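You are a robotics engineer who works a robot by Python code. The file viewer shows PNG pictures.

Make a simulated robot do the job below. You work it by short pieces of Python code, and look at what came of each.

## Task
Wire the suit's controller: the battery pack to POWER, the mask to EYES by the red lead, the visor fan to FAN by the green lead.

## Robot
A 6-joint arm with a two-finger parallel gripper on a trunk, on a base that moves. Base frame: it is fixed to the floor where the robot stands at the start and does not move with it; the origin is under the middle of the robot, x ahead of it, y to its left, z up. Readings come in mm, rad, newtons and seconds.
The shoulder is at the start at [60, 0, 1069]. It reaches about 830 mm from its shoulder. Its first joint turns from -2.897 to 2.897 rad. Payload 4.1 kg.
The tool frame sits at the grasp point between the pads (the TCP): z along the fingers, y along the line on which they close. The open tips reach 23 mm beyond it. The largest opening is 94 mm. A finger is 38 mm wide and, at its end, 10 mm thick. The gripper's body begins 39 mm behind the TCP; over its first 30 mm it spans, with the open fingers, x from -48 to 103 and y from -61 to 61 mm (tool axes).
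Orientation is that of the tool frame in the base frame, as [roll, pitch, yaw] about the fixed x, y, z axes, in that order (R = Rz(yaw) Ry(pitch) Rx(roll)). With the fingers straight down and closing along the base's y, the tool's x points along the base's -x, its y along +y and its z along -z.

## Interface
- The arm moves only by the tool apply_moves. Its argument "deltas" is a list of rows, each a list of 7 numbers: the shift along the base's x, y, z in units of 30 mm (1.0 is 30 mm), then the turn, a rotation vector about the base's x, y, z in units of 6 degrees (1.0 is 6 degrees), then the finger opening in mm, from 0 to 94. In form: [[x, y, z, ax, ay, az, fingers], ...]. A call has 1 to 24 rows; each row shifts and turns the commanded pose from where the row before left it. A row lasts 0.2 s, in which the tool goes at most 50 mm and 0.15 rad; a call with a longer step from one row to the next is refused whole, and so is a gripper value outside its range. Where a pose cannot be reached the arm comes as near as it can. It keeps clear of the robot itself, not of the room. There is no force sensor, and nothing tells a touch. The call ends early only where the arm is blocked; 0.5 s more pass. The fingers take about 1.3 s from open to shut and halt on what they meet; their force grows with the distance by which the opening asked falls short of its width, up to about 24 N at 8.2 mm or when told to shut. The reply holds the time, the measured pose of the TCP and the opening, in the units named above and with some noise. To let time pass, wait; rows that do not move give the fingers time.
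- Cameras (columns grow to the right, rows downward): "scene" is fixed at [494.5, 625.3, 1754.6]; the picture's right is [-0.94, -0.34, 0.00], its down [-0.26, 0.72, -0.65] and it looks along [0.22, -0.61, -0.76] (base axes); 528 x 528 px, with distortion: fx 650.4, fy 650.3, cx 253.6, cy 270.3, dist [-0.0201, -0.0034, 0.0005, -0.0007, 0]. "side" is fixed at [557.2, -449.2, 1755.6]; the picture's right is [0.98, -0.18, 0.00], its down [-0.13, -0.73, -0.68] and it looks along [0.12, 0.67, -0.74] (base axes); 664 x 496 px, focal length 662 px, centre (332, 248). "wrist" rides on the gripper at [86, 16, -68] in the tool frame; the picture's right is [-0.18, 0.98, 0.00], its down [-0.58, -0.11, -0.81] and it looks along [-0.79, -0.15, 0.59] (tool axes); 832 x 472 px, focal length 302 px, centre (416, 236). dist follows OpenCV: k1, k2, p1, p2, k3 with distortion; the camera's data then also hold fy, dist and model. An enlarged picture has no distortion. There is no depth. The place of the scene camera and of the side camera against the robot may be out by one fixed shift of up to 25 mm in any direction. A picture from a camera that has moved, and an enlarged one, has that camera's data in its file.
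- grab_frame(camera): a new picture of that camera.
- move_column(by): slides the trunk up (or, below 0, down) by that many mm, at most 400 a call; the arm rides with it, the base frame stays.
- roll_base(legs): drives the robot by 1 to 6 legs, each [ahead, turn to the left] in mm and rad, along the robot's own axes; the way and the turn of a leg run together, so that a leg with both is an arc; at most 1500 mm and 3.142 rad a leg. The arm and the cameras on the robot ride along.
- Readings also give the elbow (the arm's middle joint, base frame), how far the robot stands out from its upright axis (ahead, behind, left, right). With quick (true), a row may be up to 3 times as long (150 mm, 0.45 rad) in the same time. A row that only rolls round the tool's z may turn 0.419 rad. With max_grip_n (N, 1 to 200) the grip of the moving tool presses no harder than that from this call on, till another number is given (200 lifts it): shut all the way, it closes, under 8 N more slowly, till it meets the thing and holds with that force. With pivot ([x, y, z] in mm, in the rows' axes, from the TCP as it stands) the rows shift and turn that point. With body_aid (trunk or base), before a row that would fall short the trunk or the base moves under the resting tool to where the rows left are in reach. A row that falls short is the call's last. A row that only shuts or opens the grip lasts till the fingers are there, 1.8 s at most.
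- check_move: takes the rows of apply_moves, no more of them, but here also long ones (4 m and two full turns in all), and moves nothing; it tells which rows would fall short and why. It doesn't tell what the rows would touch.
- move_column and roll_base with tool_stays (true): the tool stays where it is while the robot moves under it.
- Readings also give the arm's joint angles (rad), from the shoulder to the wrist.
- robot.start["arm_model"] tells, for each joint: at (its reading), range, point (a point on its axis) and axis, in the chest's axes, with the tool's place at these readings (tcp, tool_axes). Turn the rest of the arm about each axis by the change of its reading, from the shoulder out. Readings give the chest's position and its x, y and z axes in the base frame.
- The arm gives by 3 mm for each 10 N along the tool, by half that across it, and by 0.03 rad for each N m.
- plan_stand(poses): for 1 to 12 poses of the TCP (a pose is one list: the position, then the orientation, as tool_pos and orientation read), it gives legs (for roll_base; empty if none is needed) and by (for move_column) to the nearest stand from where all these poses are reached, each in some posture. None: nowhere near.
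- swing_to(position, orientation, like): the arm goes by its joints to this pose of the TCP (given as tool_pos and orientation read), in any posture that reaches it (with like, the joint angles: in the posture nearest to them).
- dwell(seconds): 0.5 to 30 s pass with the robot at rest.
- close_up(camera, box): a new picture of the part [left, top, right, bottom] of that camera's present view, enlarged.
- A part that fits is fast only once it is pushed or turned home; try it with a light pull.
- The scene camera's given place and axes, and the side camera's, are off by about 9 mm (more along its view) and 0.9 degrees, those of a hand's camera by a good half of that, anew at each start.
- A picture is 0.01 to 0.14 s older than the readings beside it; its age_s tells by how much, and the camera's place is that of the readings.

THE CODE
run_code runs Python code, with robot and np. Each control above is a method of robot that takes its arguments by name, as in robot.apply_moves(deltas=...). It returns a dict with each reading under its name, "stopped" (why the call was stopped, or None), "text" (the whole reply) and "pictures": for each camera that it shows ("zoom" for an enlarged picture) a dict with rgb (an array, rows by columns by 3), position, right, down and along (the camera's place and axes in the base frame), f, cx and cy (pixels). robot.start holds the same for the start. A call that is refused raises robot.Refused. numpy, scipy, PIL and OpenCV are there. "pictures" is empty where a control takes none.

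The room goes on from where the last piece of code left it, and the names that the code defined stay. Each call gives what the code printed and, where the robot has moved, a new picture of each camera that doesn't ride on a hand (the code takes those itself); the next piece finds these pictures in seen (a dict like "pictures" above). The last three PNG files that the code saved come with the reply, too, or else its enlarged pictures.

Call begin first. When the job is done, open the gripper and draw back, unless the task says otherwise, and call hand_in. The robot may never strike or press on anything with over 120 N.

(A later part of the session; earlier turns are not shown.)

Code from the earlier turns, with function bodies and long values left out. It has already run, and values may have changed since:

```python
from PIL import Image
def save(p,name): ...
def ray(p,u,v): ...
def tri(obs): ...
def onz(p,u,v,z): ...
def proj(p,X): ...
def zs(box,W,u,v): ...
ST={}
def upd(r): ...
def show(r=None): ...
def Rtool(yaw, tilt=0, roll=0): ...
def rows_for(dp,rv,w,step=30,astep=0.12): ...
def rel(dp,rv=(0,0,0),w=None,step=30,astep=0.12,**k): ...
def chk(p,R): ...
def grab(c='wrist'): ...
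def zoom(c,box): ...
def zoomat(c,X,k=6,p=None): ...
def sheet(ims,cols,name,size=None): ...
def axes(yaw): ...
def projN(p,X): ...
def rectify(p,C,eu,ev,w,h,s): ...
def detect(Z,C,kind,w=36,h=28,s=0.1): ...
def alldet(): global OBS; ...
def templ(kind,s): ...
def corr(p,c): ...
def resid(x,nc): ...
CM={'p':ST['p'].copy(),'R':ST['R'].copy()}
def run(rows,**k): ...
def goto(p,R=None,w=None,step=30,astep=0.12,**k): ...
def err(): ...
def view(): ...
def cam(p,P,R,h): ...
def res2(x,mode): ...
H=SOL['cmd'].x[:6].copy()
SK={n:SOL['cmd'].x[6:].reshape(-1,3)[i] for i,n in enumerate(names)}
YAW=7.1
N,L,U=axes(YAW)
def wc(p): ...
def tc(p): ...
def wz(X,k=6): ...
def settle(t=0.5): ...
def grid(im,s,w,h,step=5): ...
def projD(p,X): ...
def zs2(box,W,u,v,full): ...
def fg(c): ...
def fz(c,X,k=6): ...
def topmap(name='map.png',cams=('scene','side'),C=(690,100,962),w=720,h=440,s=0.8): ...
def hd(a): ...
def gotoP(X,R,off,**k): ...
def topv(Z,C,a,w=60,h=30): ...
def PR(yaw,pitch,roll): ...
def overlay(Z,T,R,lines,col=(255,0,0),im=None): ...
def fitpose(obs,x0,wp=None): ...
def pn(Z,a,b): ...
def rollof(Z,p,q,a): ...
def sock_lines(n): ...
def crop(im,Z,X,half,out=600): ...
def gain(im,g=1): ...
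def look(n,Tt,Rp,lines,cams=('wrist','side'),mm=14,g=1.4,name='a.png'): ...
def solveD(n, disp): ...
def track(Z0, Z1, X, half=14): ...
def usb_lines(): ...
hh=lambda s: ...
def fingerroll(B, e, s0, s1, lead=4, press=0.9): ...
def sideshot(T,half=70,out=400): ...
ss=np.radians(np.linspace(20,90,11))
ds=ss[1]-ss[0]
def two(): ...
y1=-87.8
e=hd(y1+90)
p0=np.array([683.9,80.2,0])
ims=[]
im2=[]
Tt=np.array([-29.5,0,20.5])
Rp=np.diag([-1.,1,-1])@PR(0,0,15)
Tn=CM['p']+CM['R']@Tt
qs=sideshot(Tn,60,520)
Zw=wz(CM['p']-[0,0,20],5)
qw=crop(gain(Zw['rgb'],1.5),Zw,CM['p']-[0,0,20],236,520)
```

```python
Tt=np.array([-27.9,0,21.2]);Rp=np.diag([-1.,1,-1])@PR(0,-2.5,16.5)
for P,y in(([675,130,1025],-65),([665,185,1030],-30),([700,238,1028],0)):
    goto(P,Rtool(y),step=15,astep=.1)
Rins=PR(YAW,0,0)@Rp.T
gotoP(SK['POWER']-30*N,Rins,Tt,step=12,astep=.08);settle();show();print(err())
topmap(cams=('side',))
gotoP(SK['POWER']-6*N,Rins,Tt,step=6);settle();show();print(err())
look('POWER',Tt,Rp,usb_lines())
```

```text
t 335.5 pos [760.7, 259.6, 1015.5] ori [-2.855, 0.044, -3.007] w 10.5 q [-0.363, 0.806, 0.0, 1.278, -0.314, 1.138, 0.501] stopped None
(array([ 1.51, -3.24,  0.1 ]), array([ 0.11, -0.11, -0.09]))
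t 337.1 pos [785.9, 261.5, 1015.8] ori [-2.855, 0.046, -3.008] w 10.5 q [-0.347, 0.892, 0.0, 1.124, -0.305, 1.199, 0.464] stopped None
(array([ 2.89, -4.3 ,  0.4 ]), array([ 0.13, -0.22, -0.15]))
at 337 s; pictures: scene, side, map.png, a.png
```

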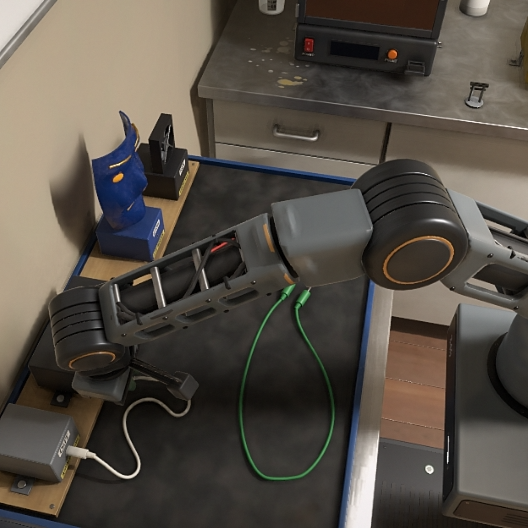

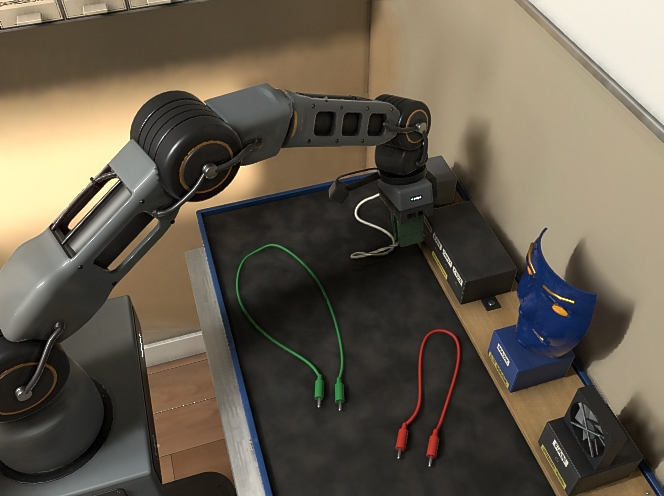

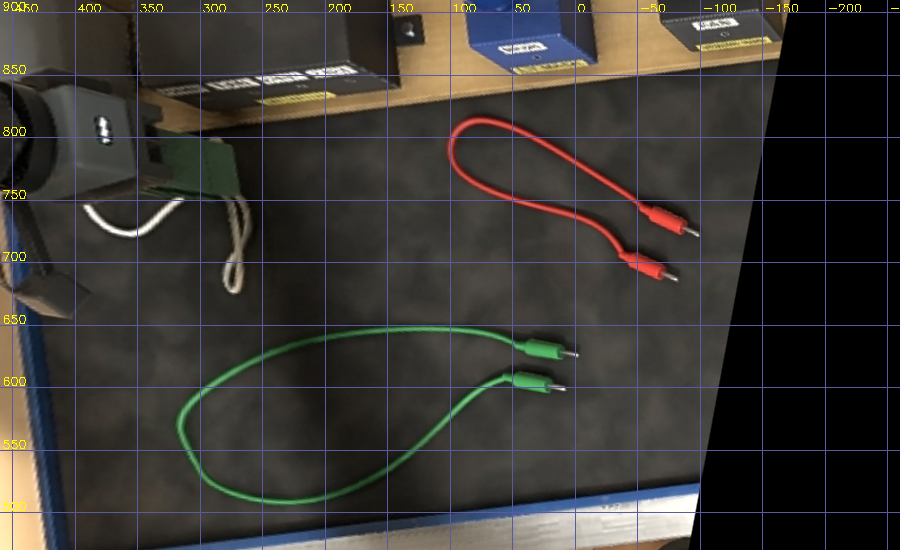

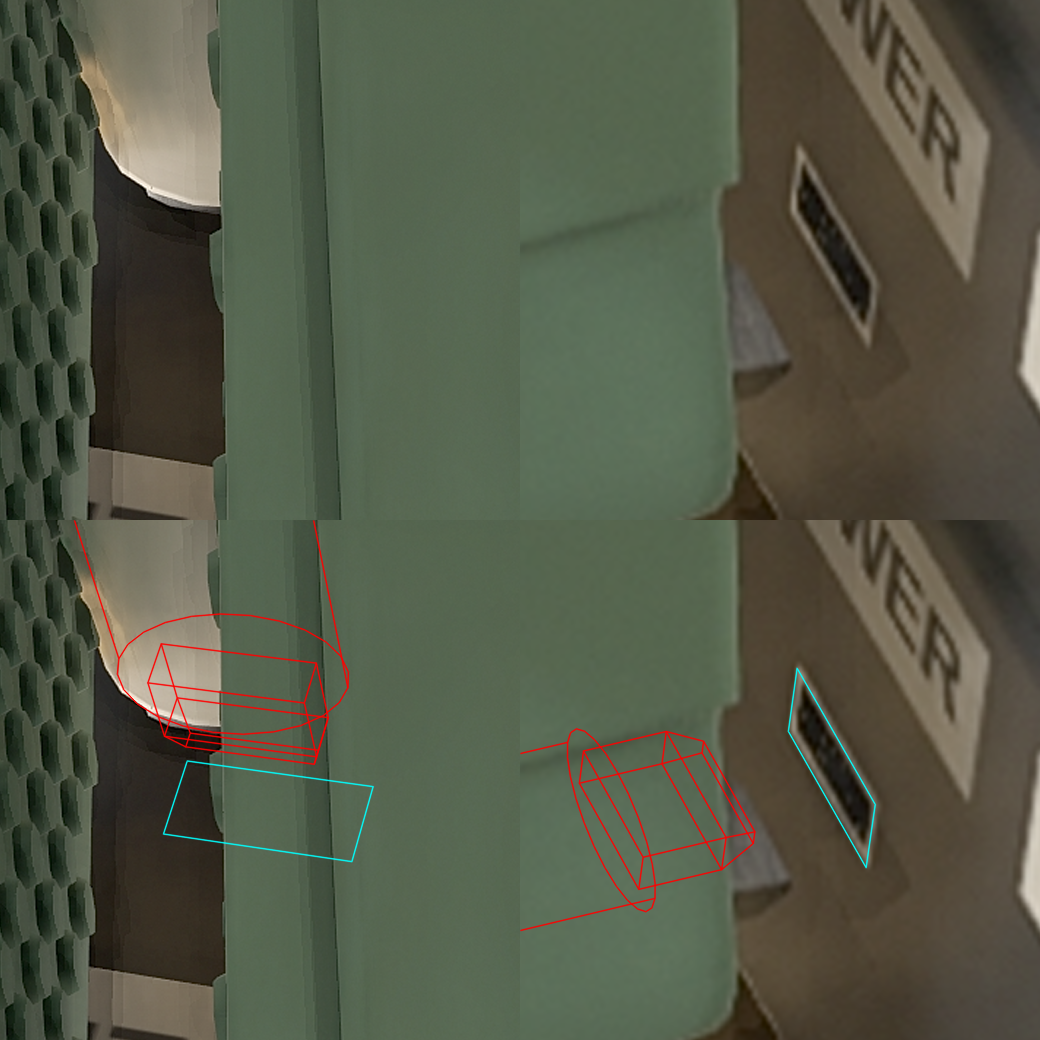

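```python
print(ST['r']['robot x, y, heading'],ST['r']['chest position'],ST['r']['chest axes'])
gotoP(SK['POWER']-22*N+3*L+22*U,Rins,Tt,step=6);settle();show();print(err())
Zw=tc(zoomat('wrist',np.array([-14,0,20.]),6,tc(grab())))
save({'rgb':gain(Zw['rgb'],1.5)},'a.png')
Zw2=tc(zoomat('wrist',np.array([6,0,20.]),6,tc(grab())))
save({'rgb':gain(Zw2['rgb'],1.5)},'b.png')
q=sideshot(CM['p']+CM['R']@Tt,60,520);save(q,'c.png')
```

```text
[193.7, 38.8, 0.123] [191.1, 39.1, 1128.7] [[0.9927, 0.1207, 0.0], [-0.1207, 0.9927, -0.0001], [0.0, 0.0001, 1.0]]
t 338.9 pos [769.7, 262.5, 1038.2] ori [-2.853, 0.035, -3.006] w 10.5 q [-0.361, 0.817, 0.0, 1.19, -0.302, 1.218, 0.471] stopped None
(array([ 2.94, -4.3 ,  0.8 ]), array([-0.07,  0.39, -0.04]))
at 339 s; pictures: scene, side, a.png, b.png, c.png
```

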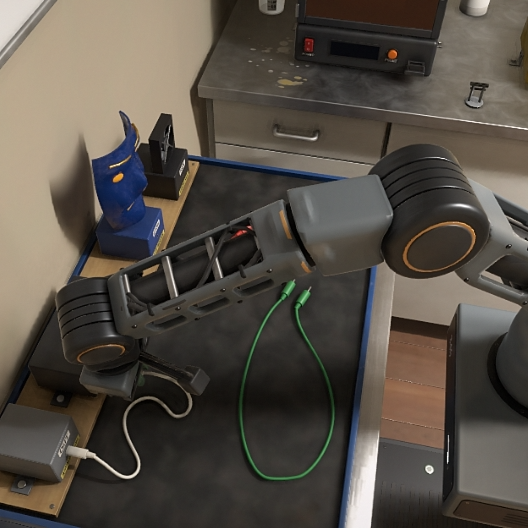

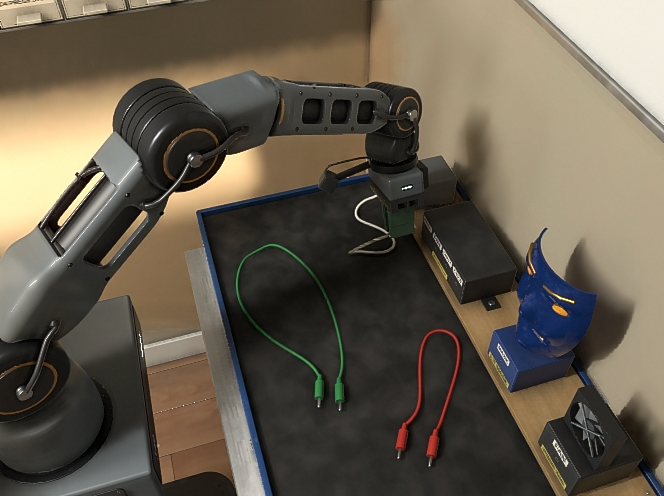

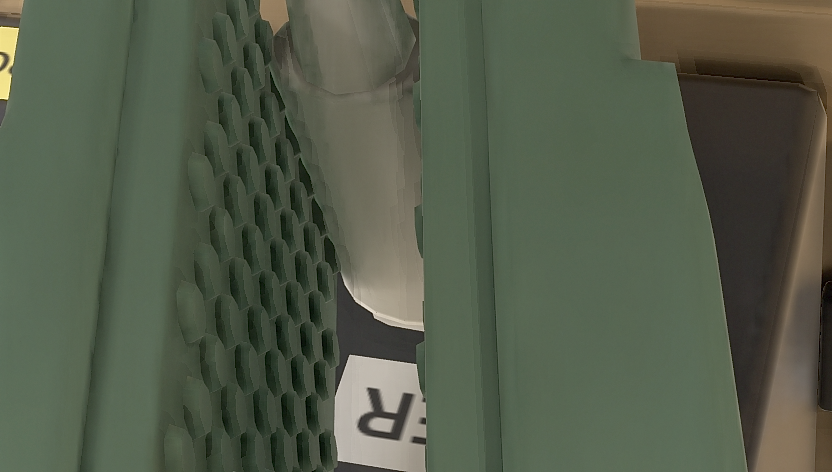

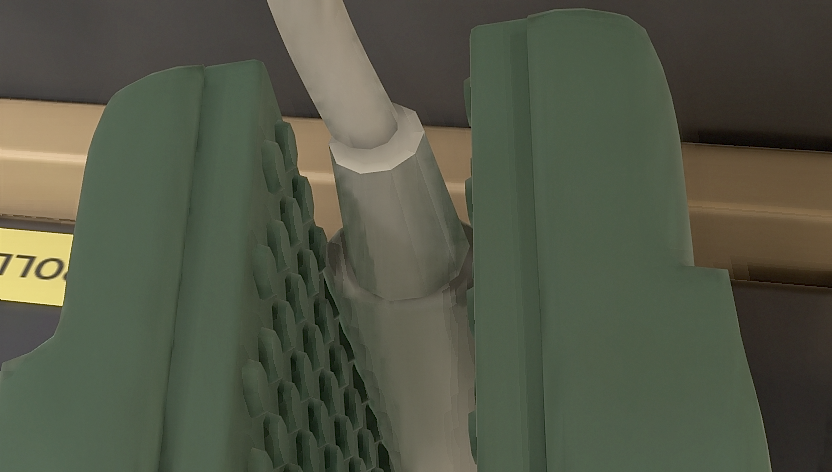

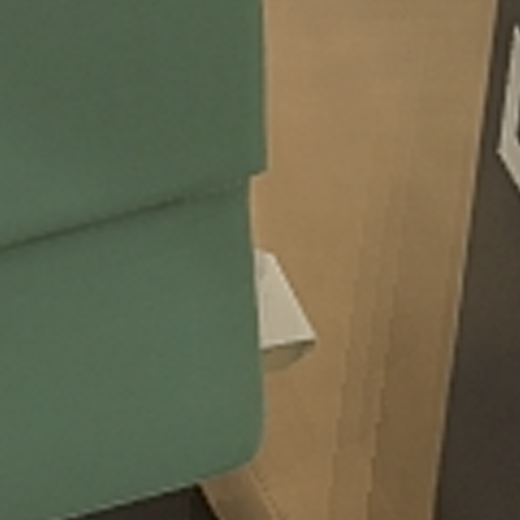

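```python
def usb_lines():
    t=np.linspace(0,2*np.pi,25);Ls=[]
    for x in(-6.5,-32.3): Ls.append(np.c_[np.full(25,x),6.1*np.cos(t),3.8*np.sin(t)])
    for x,a,b in((0,3.55,.45),(-2,4.2,1.25),(-6.5,4.2,1.25)): Ls.append(np.array([[x,a,b],[x,-a,b],[x,-a,-b],[x,a,-b],[x,a,b]]))
    for sa in(-1,1):
        Ls.append(np.array([[-6.5,6.1*sa,0],[-32.3,6.1*sa,0]]))
        for sb in(-1,1): Ls.append(np.array([[0,3.55*sa,.45*sb],[-2,4.2*sa,1.25*sb],[-6.5,4.2*sa,1.25*sb]]))
    return Ls
CM['p']=CM['p']+[1.7,-3.0,0.4]
Tt=np.array([-27.3,-0.5,21.8]);Rp=np.diag([-1.,1,-1])@PR(0,-4.7,16.5)
Rins=PR(YAW,0,0)@Rp.T
gotoP(SK['POWER']-12*N,Rins,Tt,step=6);gotoP(SK['POWER']-4*N,Rins,Tt,step=3);settle();show();print(err())
look('POWER',Tt,Rp,usb_lines(),mm=12)
Image.fromarray(overlay(Zw,Tt,Rp,usb_lines())).save('b.png')
```

```text
t 341.5 pos [786.6, 264.3, 1015.7] ori [-2.851, 0.072, -3.0] w 10.5 q [-0.356, 0.881, 0.0, 1.147, -0.323, 1.164, 0.482] stopped None
(array([ 1.84, -2.07,  0.9 ]), array([-0.15,  0.36, -0.33]))
at 342 s; pictures: scene, side, a.png, b.png
```

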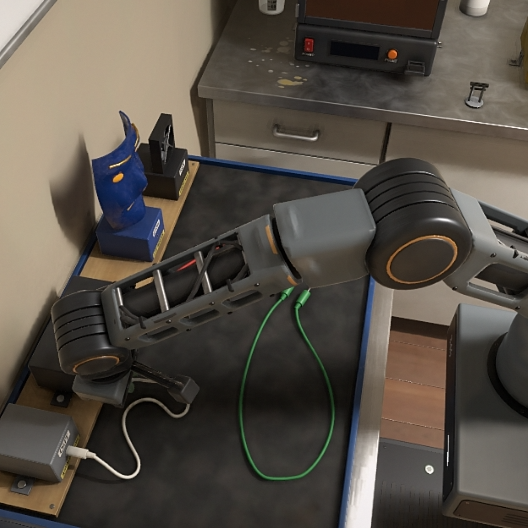

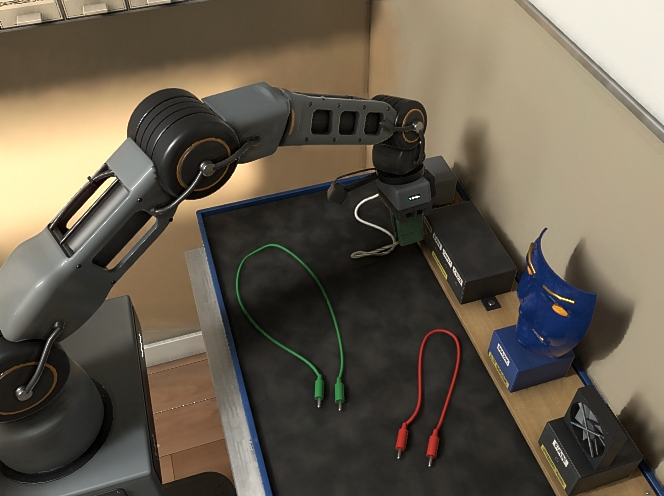

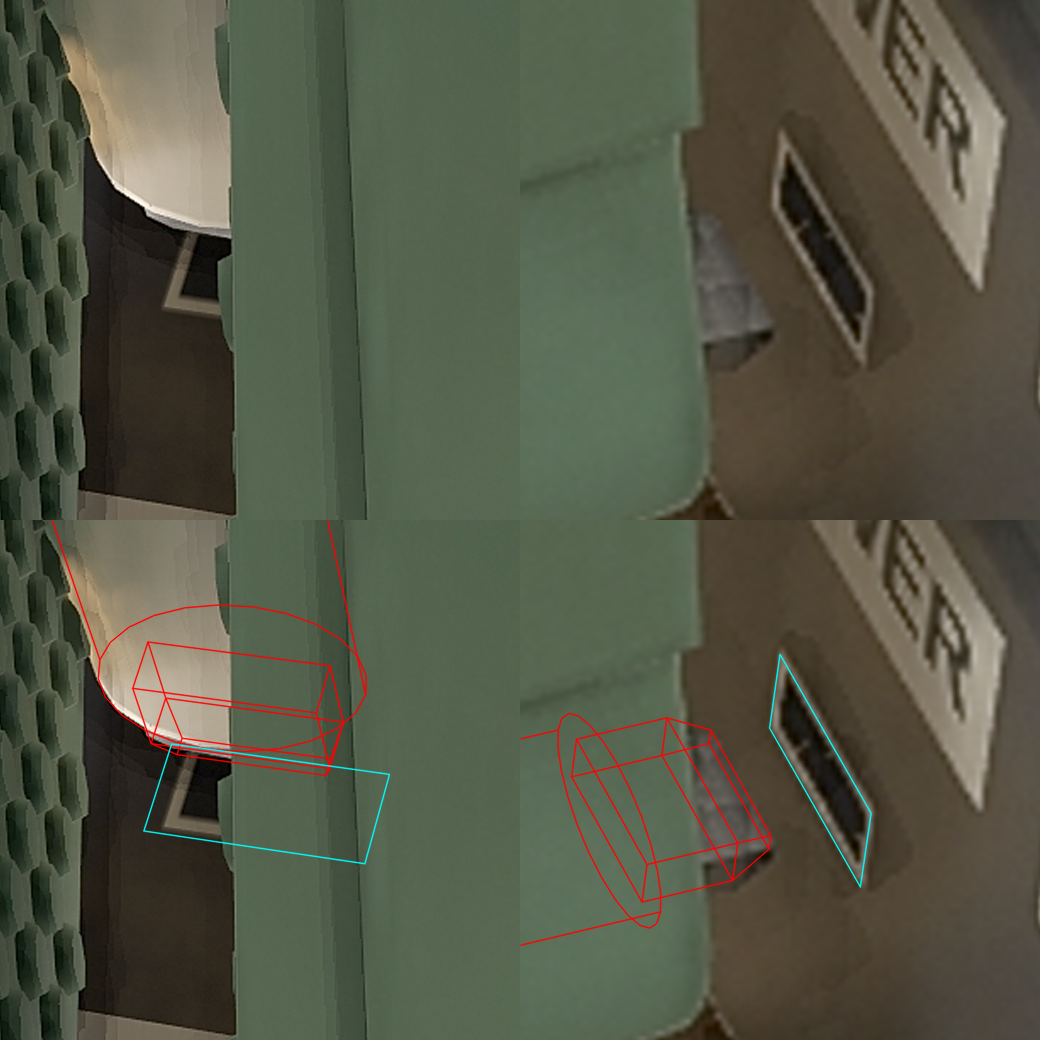

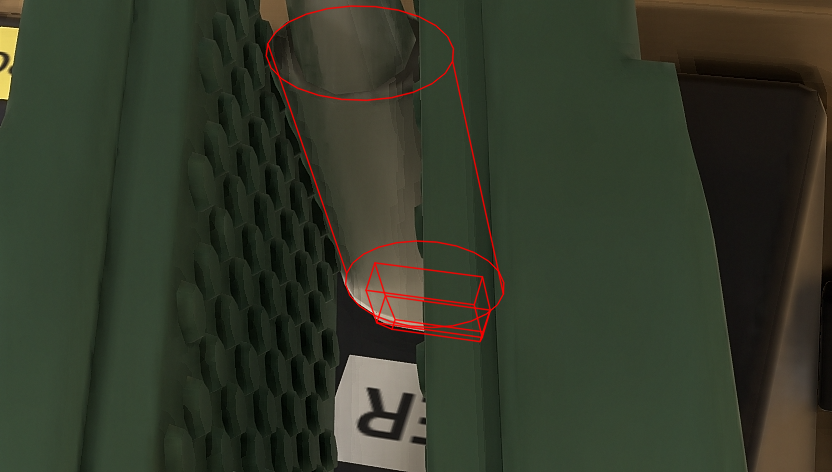

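```python
D=solveD('POWER',{'wrist':(-22,-2),'side':(2,17)})
rel(-D[1]*L*1.2-D[2]*U);rel(2.3*N,step=1.2);settle();show()
print('cmd rel. socket',np.array([N,L,U])@(CM['p']+CM['R']@Tt-SK['POWER']))
look('POWER',Tt,Rp,usb_lines(),mm=10)
```

```text
plug is off by N,L,U [-0.31 -1.03  0.13] res px [-0.9  -2.16  0.83 -2.15]
t 343.2 pos [788.3, 266.3, 1013.3] ori [-2.851, 0.072, -3.0] w 10.5 q [-0.356, 0.89, 0.0, 1.129, -0.323, 1.171, 0.48] stopped None
cmd rel. socket [-1.7   1.24 -0.13]
at 343 s; pictures: scene, side, a.png
```

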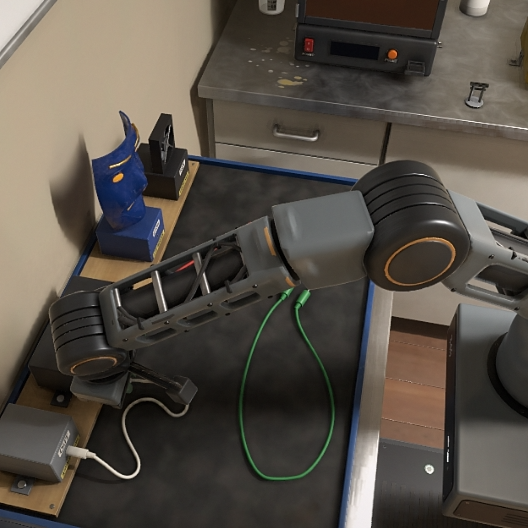

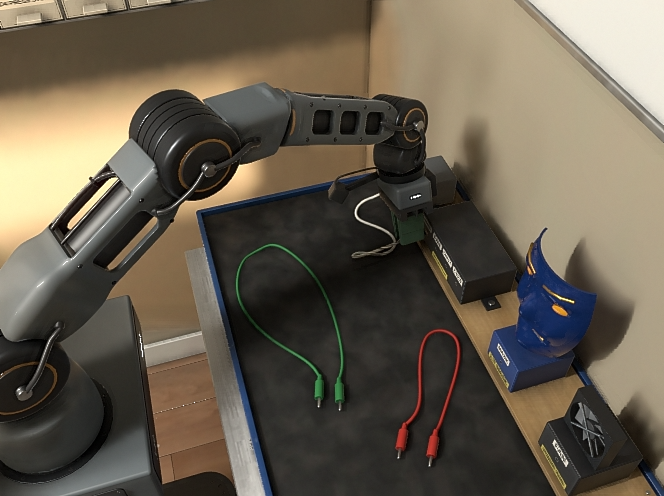

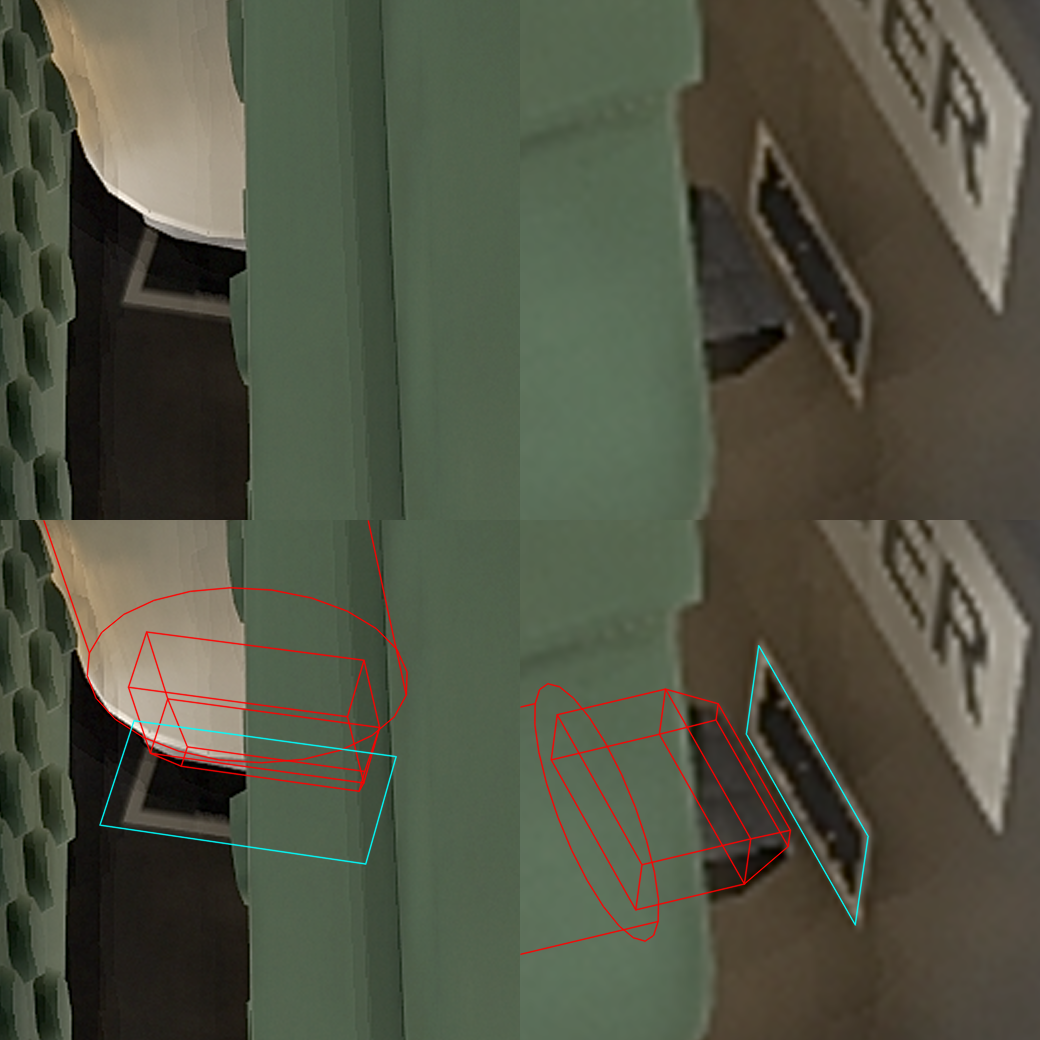

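```python
D=solveD('POWER',{'wrist':(-26,-5),'side':(-4,16)})
print('now rel. socket',np.array([N,L,U])@(CM['p']+CM['R']@Tt-SK['POWER'])+D)
rel(5.5*N,step=1);settle();show();print(err())
look('POWER',Tt,Rp,usb_lines(),mm=12)
```

```text
plug is off by N,L,U [-0.56 -0.91  0.23] res px [-0.33 -0.8   0.32 -0.8 ]
now rel. socket [-2.26  0.33  0.1 ]
t 345.1 pos [792.7, 268.2, 1014.2] ori [-2.852, 0.07, -3.001] w 10.5 q [-0.354, 0.909, 0.0, 1.096, -0.319, 1.187, 0.471] stopped None
(array([ 0.36, -0.36, -0.47]), array([-0.11,  0.48, -0.39]))
at 345 s; pictures: scene, side, a.png
```

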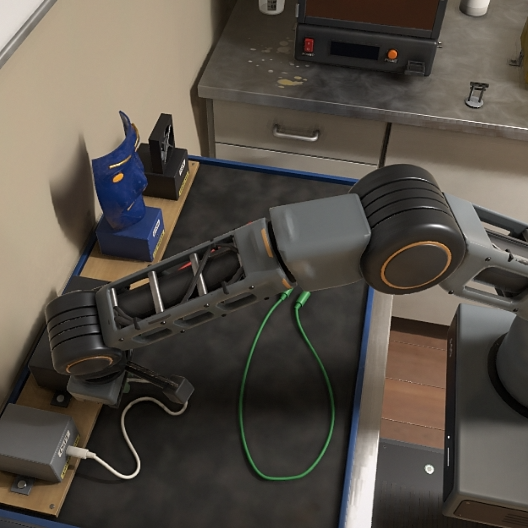

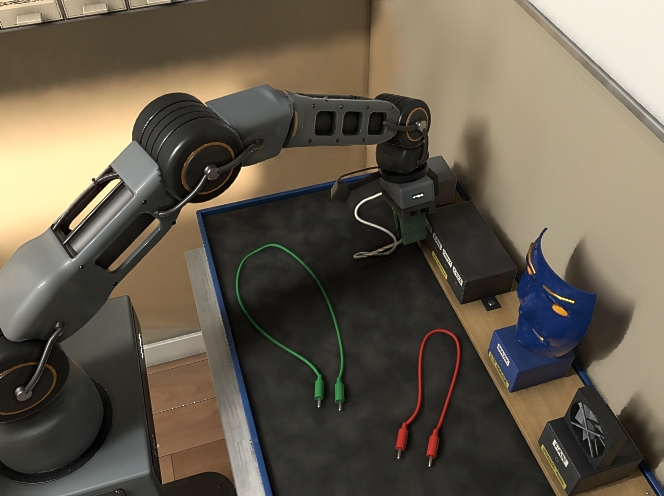

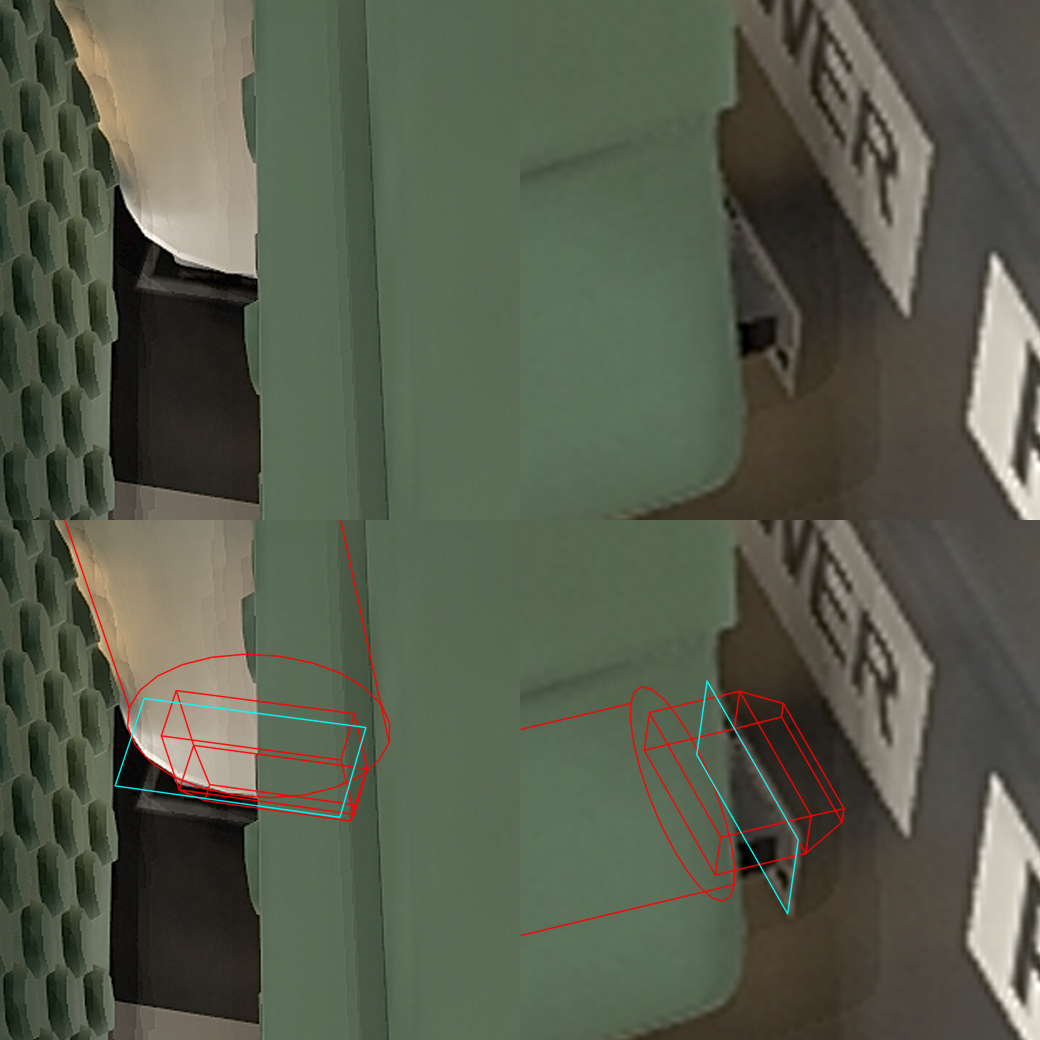

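```python
Xf=CM['p']+CM['R']@np.array([19,-15,18]);Xc=SK['POWER']-20*N
Z0=fz('side',Xc)
rel(-0.3*L)
for d in(2,2,1.5,1.5,1.2):
    rel(d*N,step=.75);settle();Z1=fz('side',Xc);print(d,track(Z0,Z1,Xf,8),err(),ST['w'])
look('POWER',Tt,Rp,usb_lines(),mm=14);save(Z1,'b.png')
```

```text
2 (array([ 0.91, -0.17]), 0.97) (array([-1.77, -0.61, -0.17]), array([-0.2 ,  0.7 , -0.22])) 10.5
2 (array([ 2.08, -0.53]), 0.99) (array([-0.95, -1.16,  0.93]), array([-0.35,  0.97, -0.57])) 10.5
1.5 (array([ 4.27, -0.81]), 0.98) (array([-2.44, -1.54, -0.17]), array([-0.26,  0.7 , -0.45])) 10.5
1.5 (array([ 5.11, -1.  ]), 0.98) (array([-1.03, -2.03,  0.23]), array([-0.27,  0.81, -0.45])) 10.5
1.2 (array([ 5.15, -1.16]), 0.98) (array([-2.12, -2.08,  0.33]), array([-0.17,  0.88, -0.44])) 10.5
at 351 s; pictures: scene, side, a.png, b.png
```

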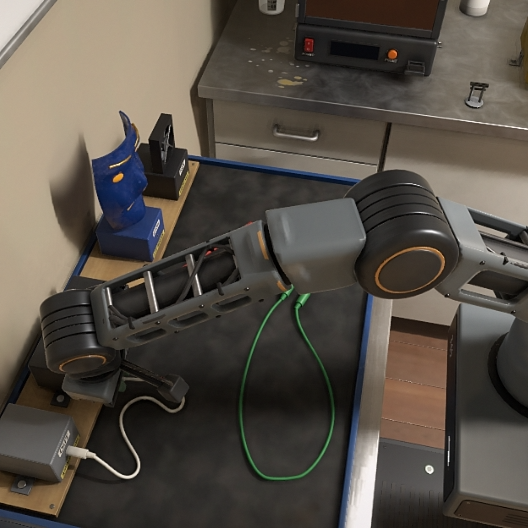

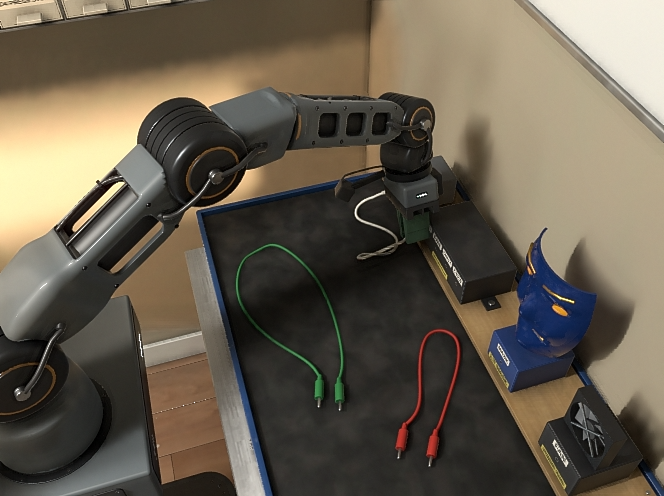

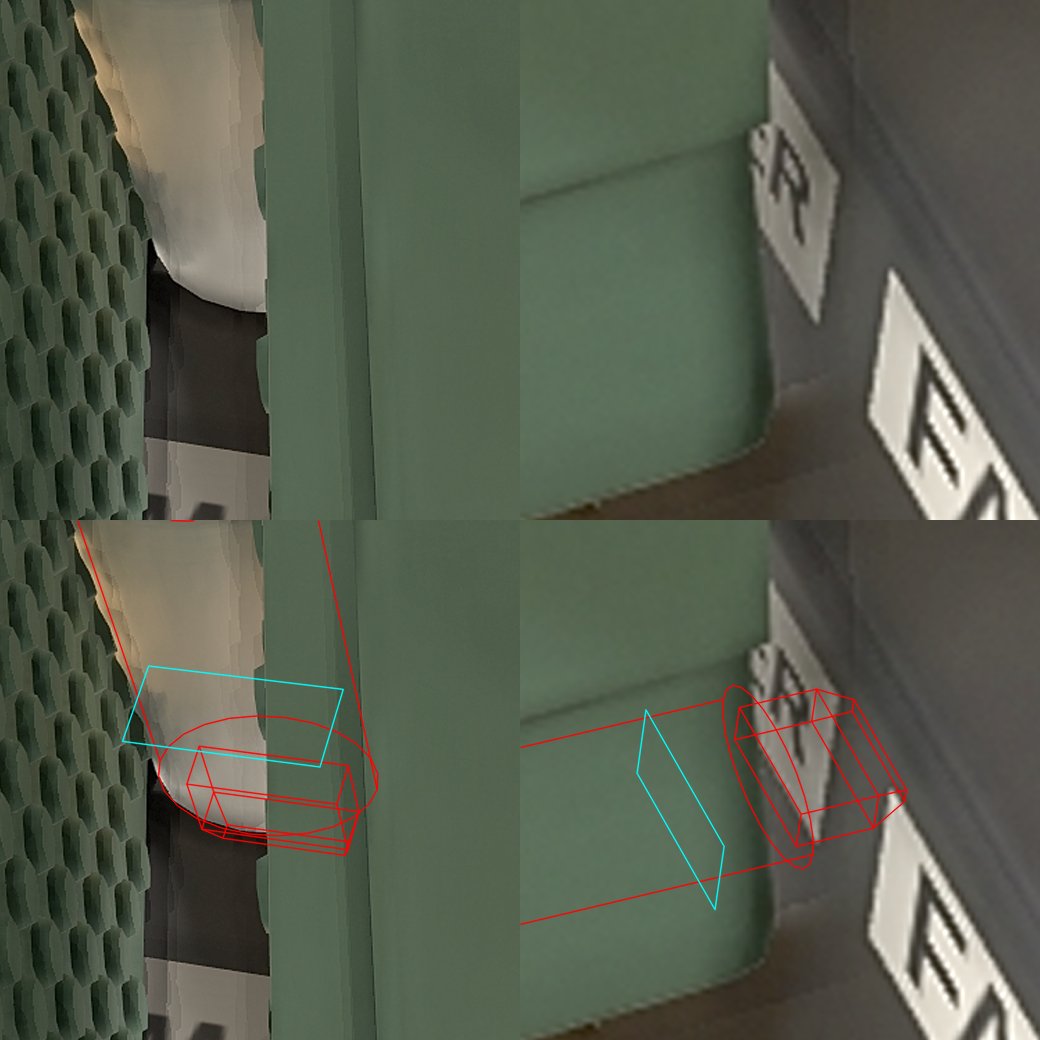

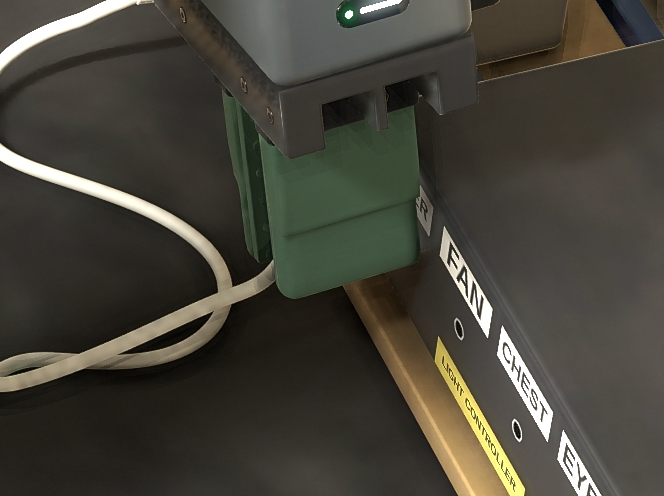

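```python
for d in(1,-5.2,-1.2,4.2,-2.8):
    rel(d*N,step=1);settle();Z1=fz('side',Xc);print(d,track(Z0,Z1,Xf,8),err())
rel([0,0,0],w=24);settle();show()
look('POWER',Tt,Rp,usb_lines(),mm=20,name='b.png')
rel(-3*N);rel(-CM['R'][:,2]*45,step=12);goto([700,200,1120],Rtool(7));goto([520,-20,1180],Rtool(7));settle();show()
def inspect(n,lines,depth,name='a.png'):
    Zs=fz('side',SK[n]-15*N);Zc=fz('scene',SK[n]-15*N)
    ims=[crop(Z['rgb'],Z,SK[n]-12*N,130,520) for Z in(Zs,Zc)]
    sheet([q['rgb'] for q in ims]+[overlay(q,SK[n]+depth*N,PR(YAW,0,0),lines) for q in ims],2,name)
inspect('POWER',usb_lines(),6.5);topmap()
```

```text
1 (array([ 5.31, -1.21]), 0.98) (array([-3.01, -2.2 ,  0.33]), array([-0.3 ,  0.98, -0.45]))
-5.2 (array([ 5.13, -0.96]), 0.97) (array([ 1.95, -1.66,  0.13]), array([-0.16,  0.42, -0.33]))
-1.2 (array([ 5.21, -0.81]), 0.98) (array([ 3.04, -1.51,  0.03]), array([-0.15,  0.36, -0.33]))
4.2 (array([ 5.21, -1.08]), 0.99) (array([-0.93, -1.93,  0.23]), array([-0.32,  0.74, -0.4 ]))
-2.8 (array([ 5.18, -1.05]), 0.98) (array([ 1.75, -1.58,  0.13]), array([-0.11,  0.48, -0.33]))
t 358.7 pos [797.9, 267.7, 1014.5] ori [-2.853, 0.079, -3.0] w 23.7 q [-0.351, 0.923, 0.0, 1.07, -0.321, 1.19, 0.469] stopped None
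t 365.1 pos [520.6, -21.6, 1181.4] ori [-3.137, -0.003, -3.023] w 23.7 q [0.361, -0.272, 0.0, 2.196, -0.007, 1.22, -0.354] stopped None
at 365 s; pictures: scene, side, b.png, a.png, map.png
```

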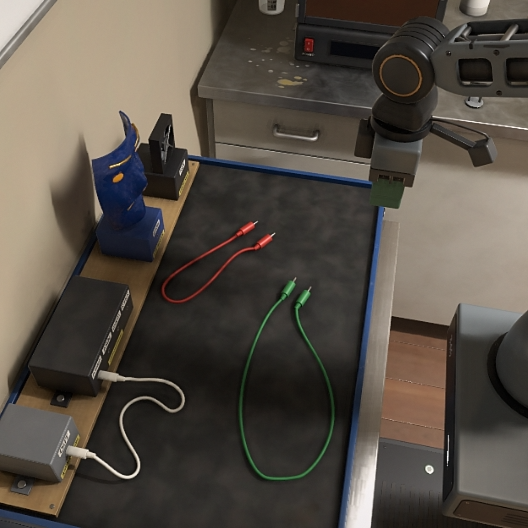

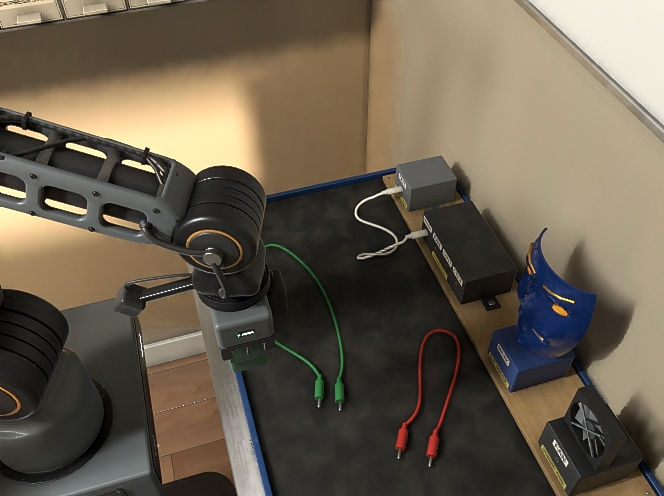

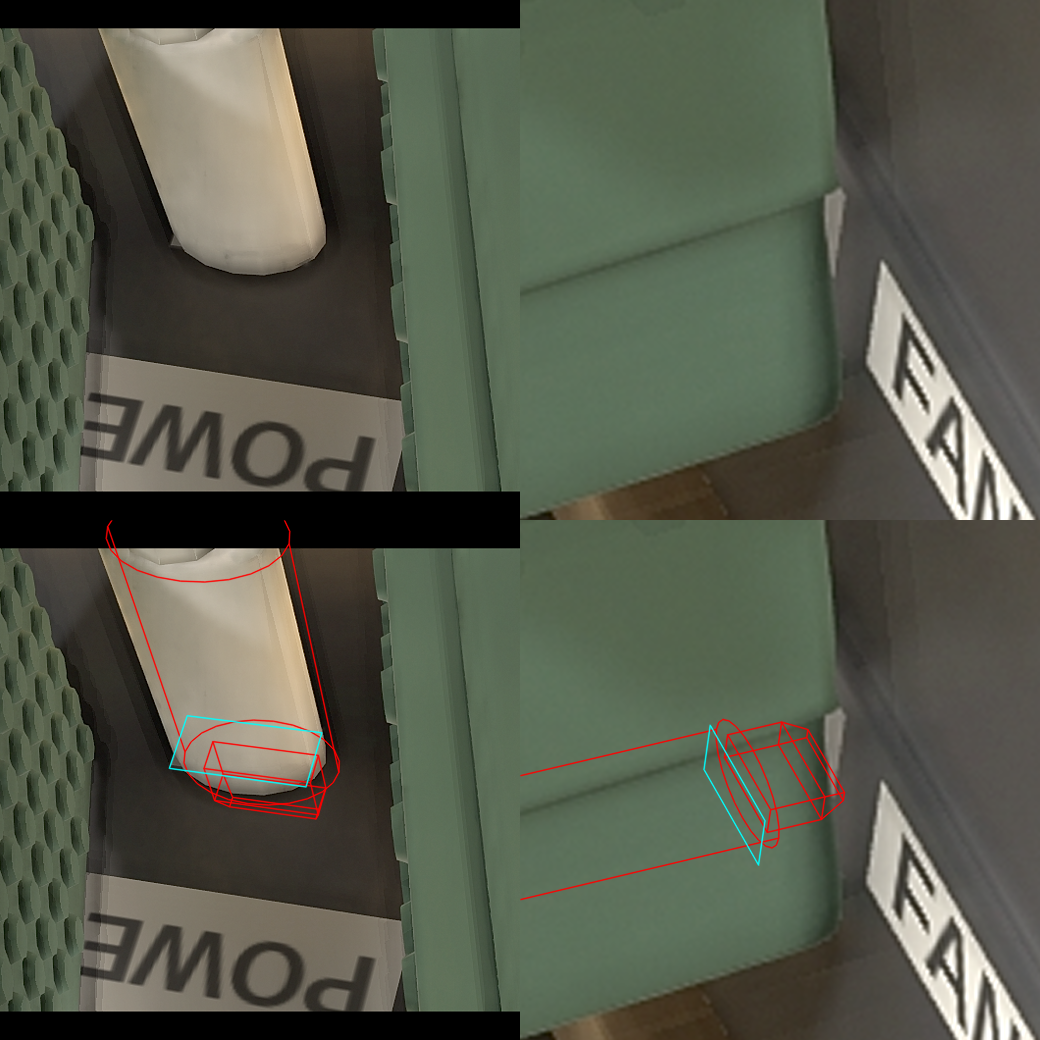

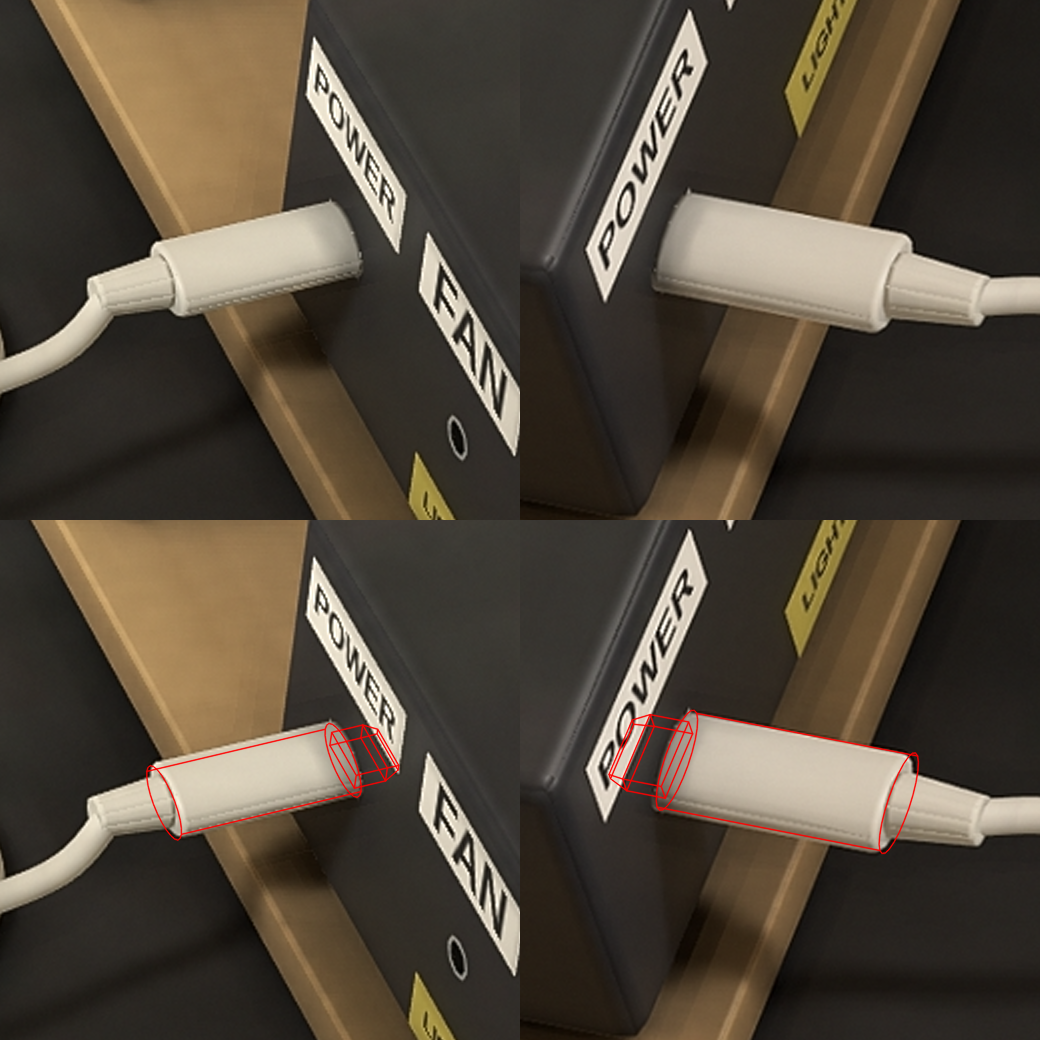

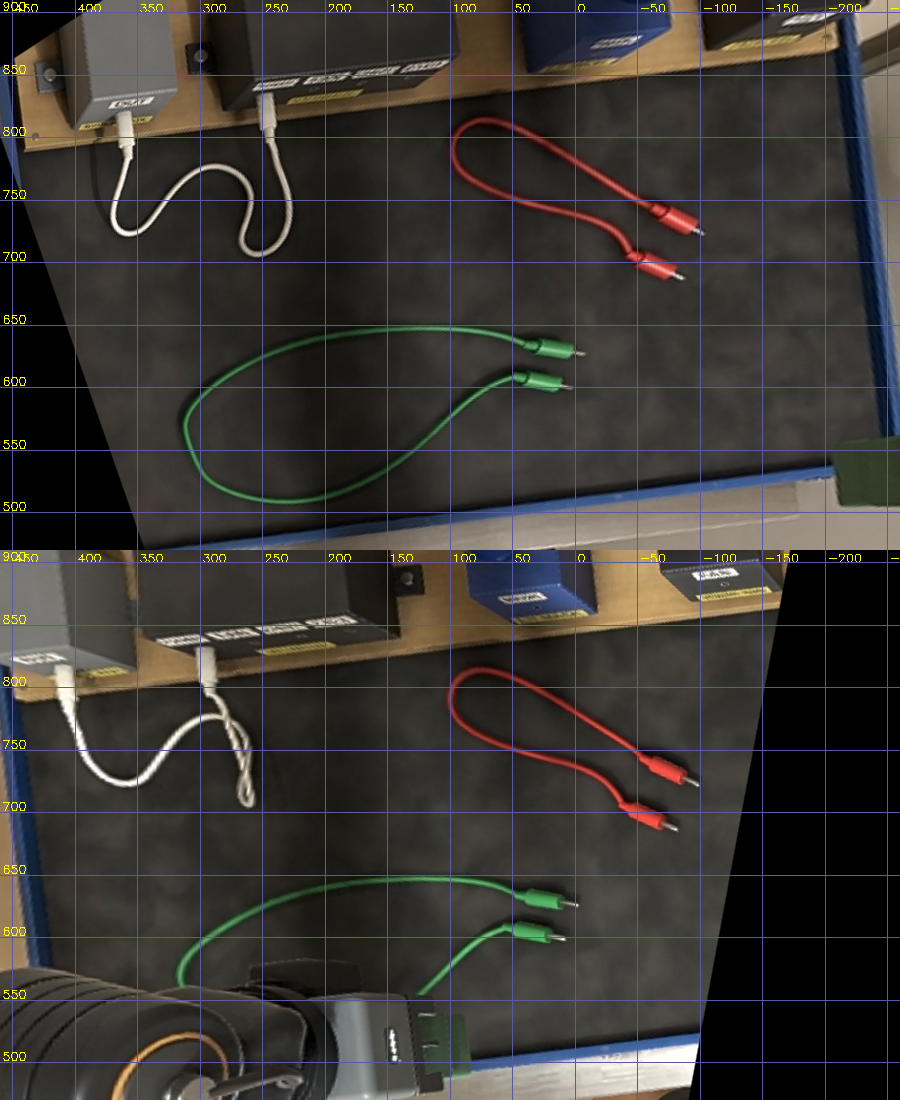

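```python
R=Rtool(-83,15);camp=SK['MASK']+270*L-8*N+150*U
P=camp-R@H[:3];print(P,chk(P,R))
goto([650,150,1180],Rtool(-40,5));goto(P+[0,0,20],R,w=94);goto(P);settle();show()
Z=wz(SK['MASK']+90*U,2.2)
lines=[np.array([[x,0,-26],[x,0,190]]) for x in(0,10,20,30)]+[np.array([[0,0,z],[30,0,z]]) for z in(0,50,100,150)]
im=overlay(Z,SK['MASK'],PR(YAW,0,0),lines);Image.fromarray(im[::-1,::-1]).save('a.png')
save({'rgb':np.asarray(grab()['rgb'])[::-1,::-1]},'b.png')
```

```text
[ 805.61  180.77 1105.85] every row is in reach
t 370.2 pos [808.5, 178.9, 1107.2] ori [3.141, 0.26, 1.688] w 94.0 q [-0.192, 0.775, 0.0, 1.049, -0.26, 1.374, 1.822] stopped None
at 370 s; pictures: scene, side, a.png, b.png
```

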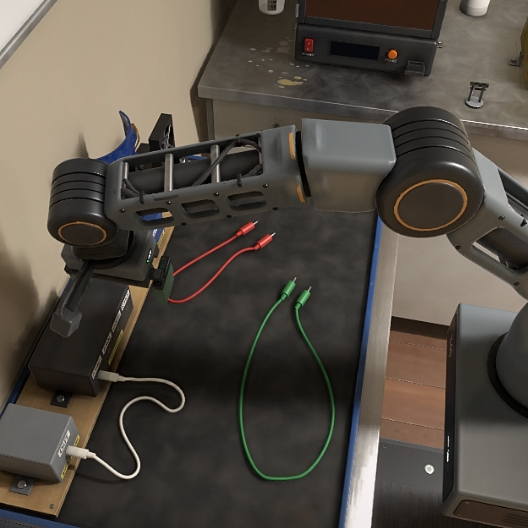

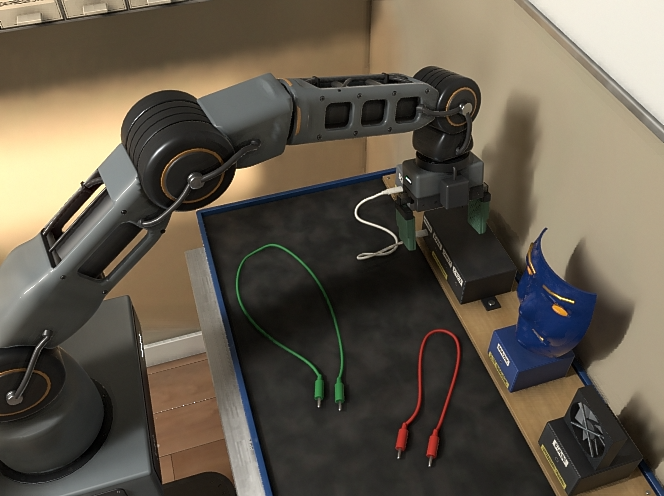

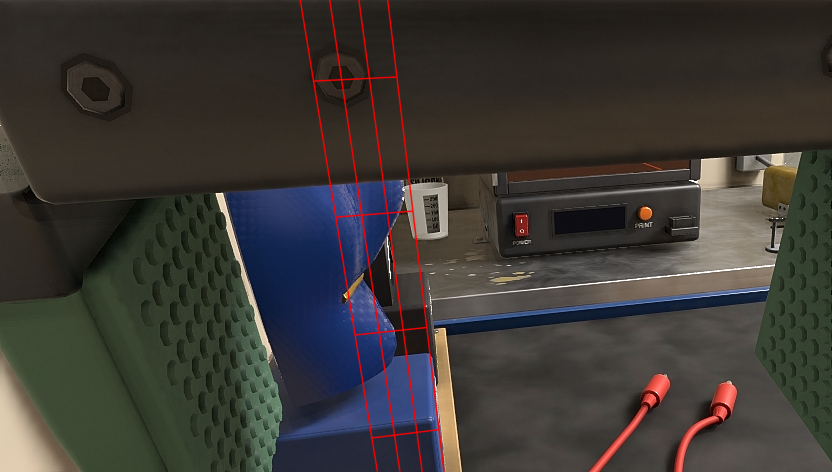

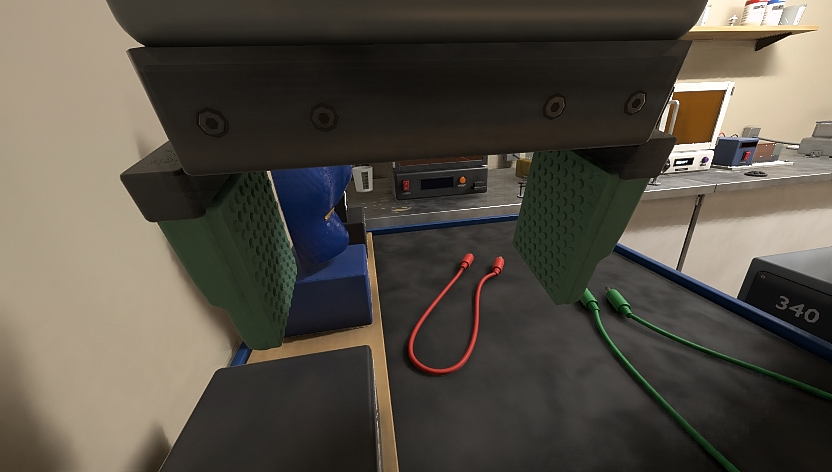

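```python
goto(P+[0,0,85]);settle()
Z=wz(SK['MASK']+100*U,2.0)
im=overlay(Z,SK['MASK'],PR(YAW,0,0),lines);im=overlay(Z,SK['VFAN'],PR(YAW,0,0),lines,(0,255,255),im);Image.fromarray(im[::-1,::-1]).save('a.png')
goto([700,150,1190],Rtool(-30,0),w=30);goto([680,0,1120],Rtool(-10,0));settle();show()
Zs=fz('side',CM['p']+[0,0,90],2.2)
gl=[np.array([[x,0,25],[x,0,-240]]) for x in(0,-20,-40,-60)]+[np.array([[0,0,z],[-60,0,z]]) for z in(0,-40,-80,-120,-160,-200)]
Image.fromarray(overlay(Zs,CM['p'],CM['R'],gl)).save('b.png')
```

```text
t 375.9 pos [680.4, 0.3, 1121.1] ori [-3.14, 0.002, 2.965] w 30.0 q [0.225, 0.267, 0.0, 1.784, 0.0, 1.089, 0.072] stopped None
at 376 s; pictures: scene, side, a.png, b.png
```

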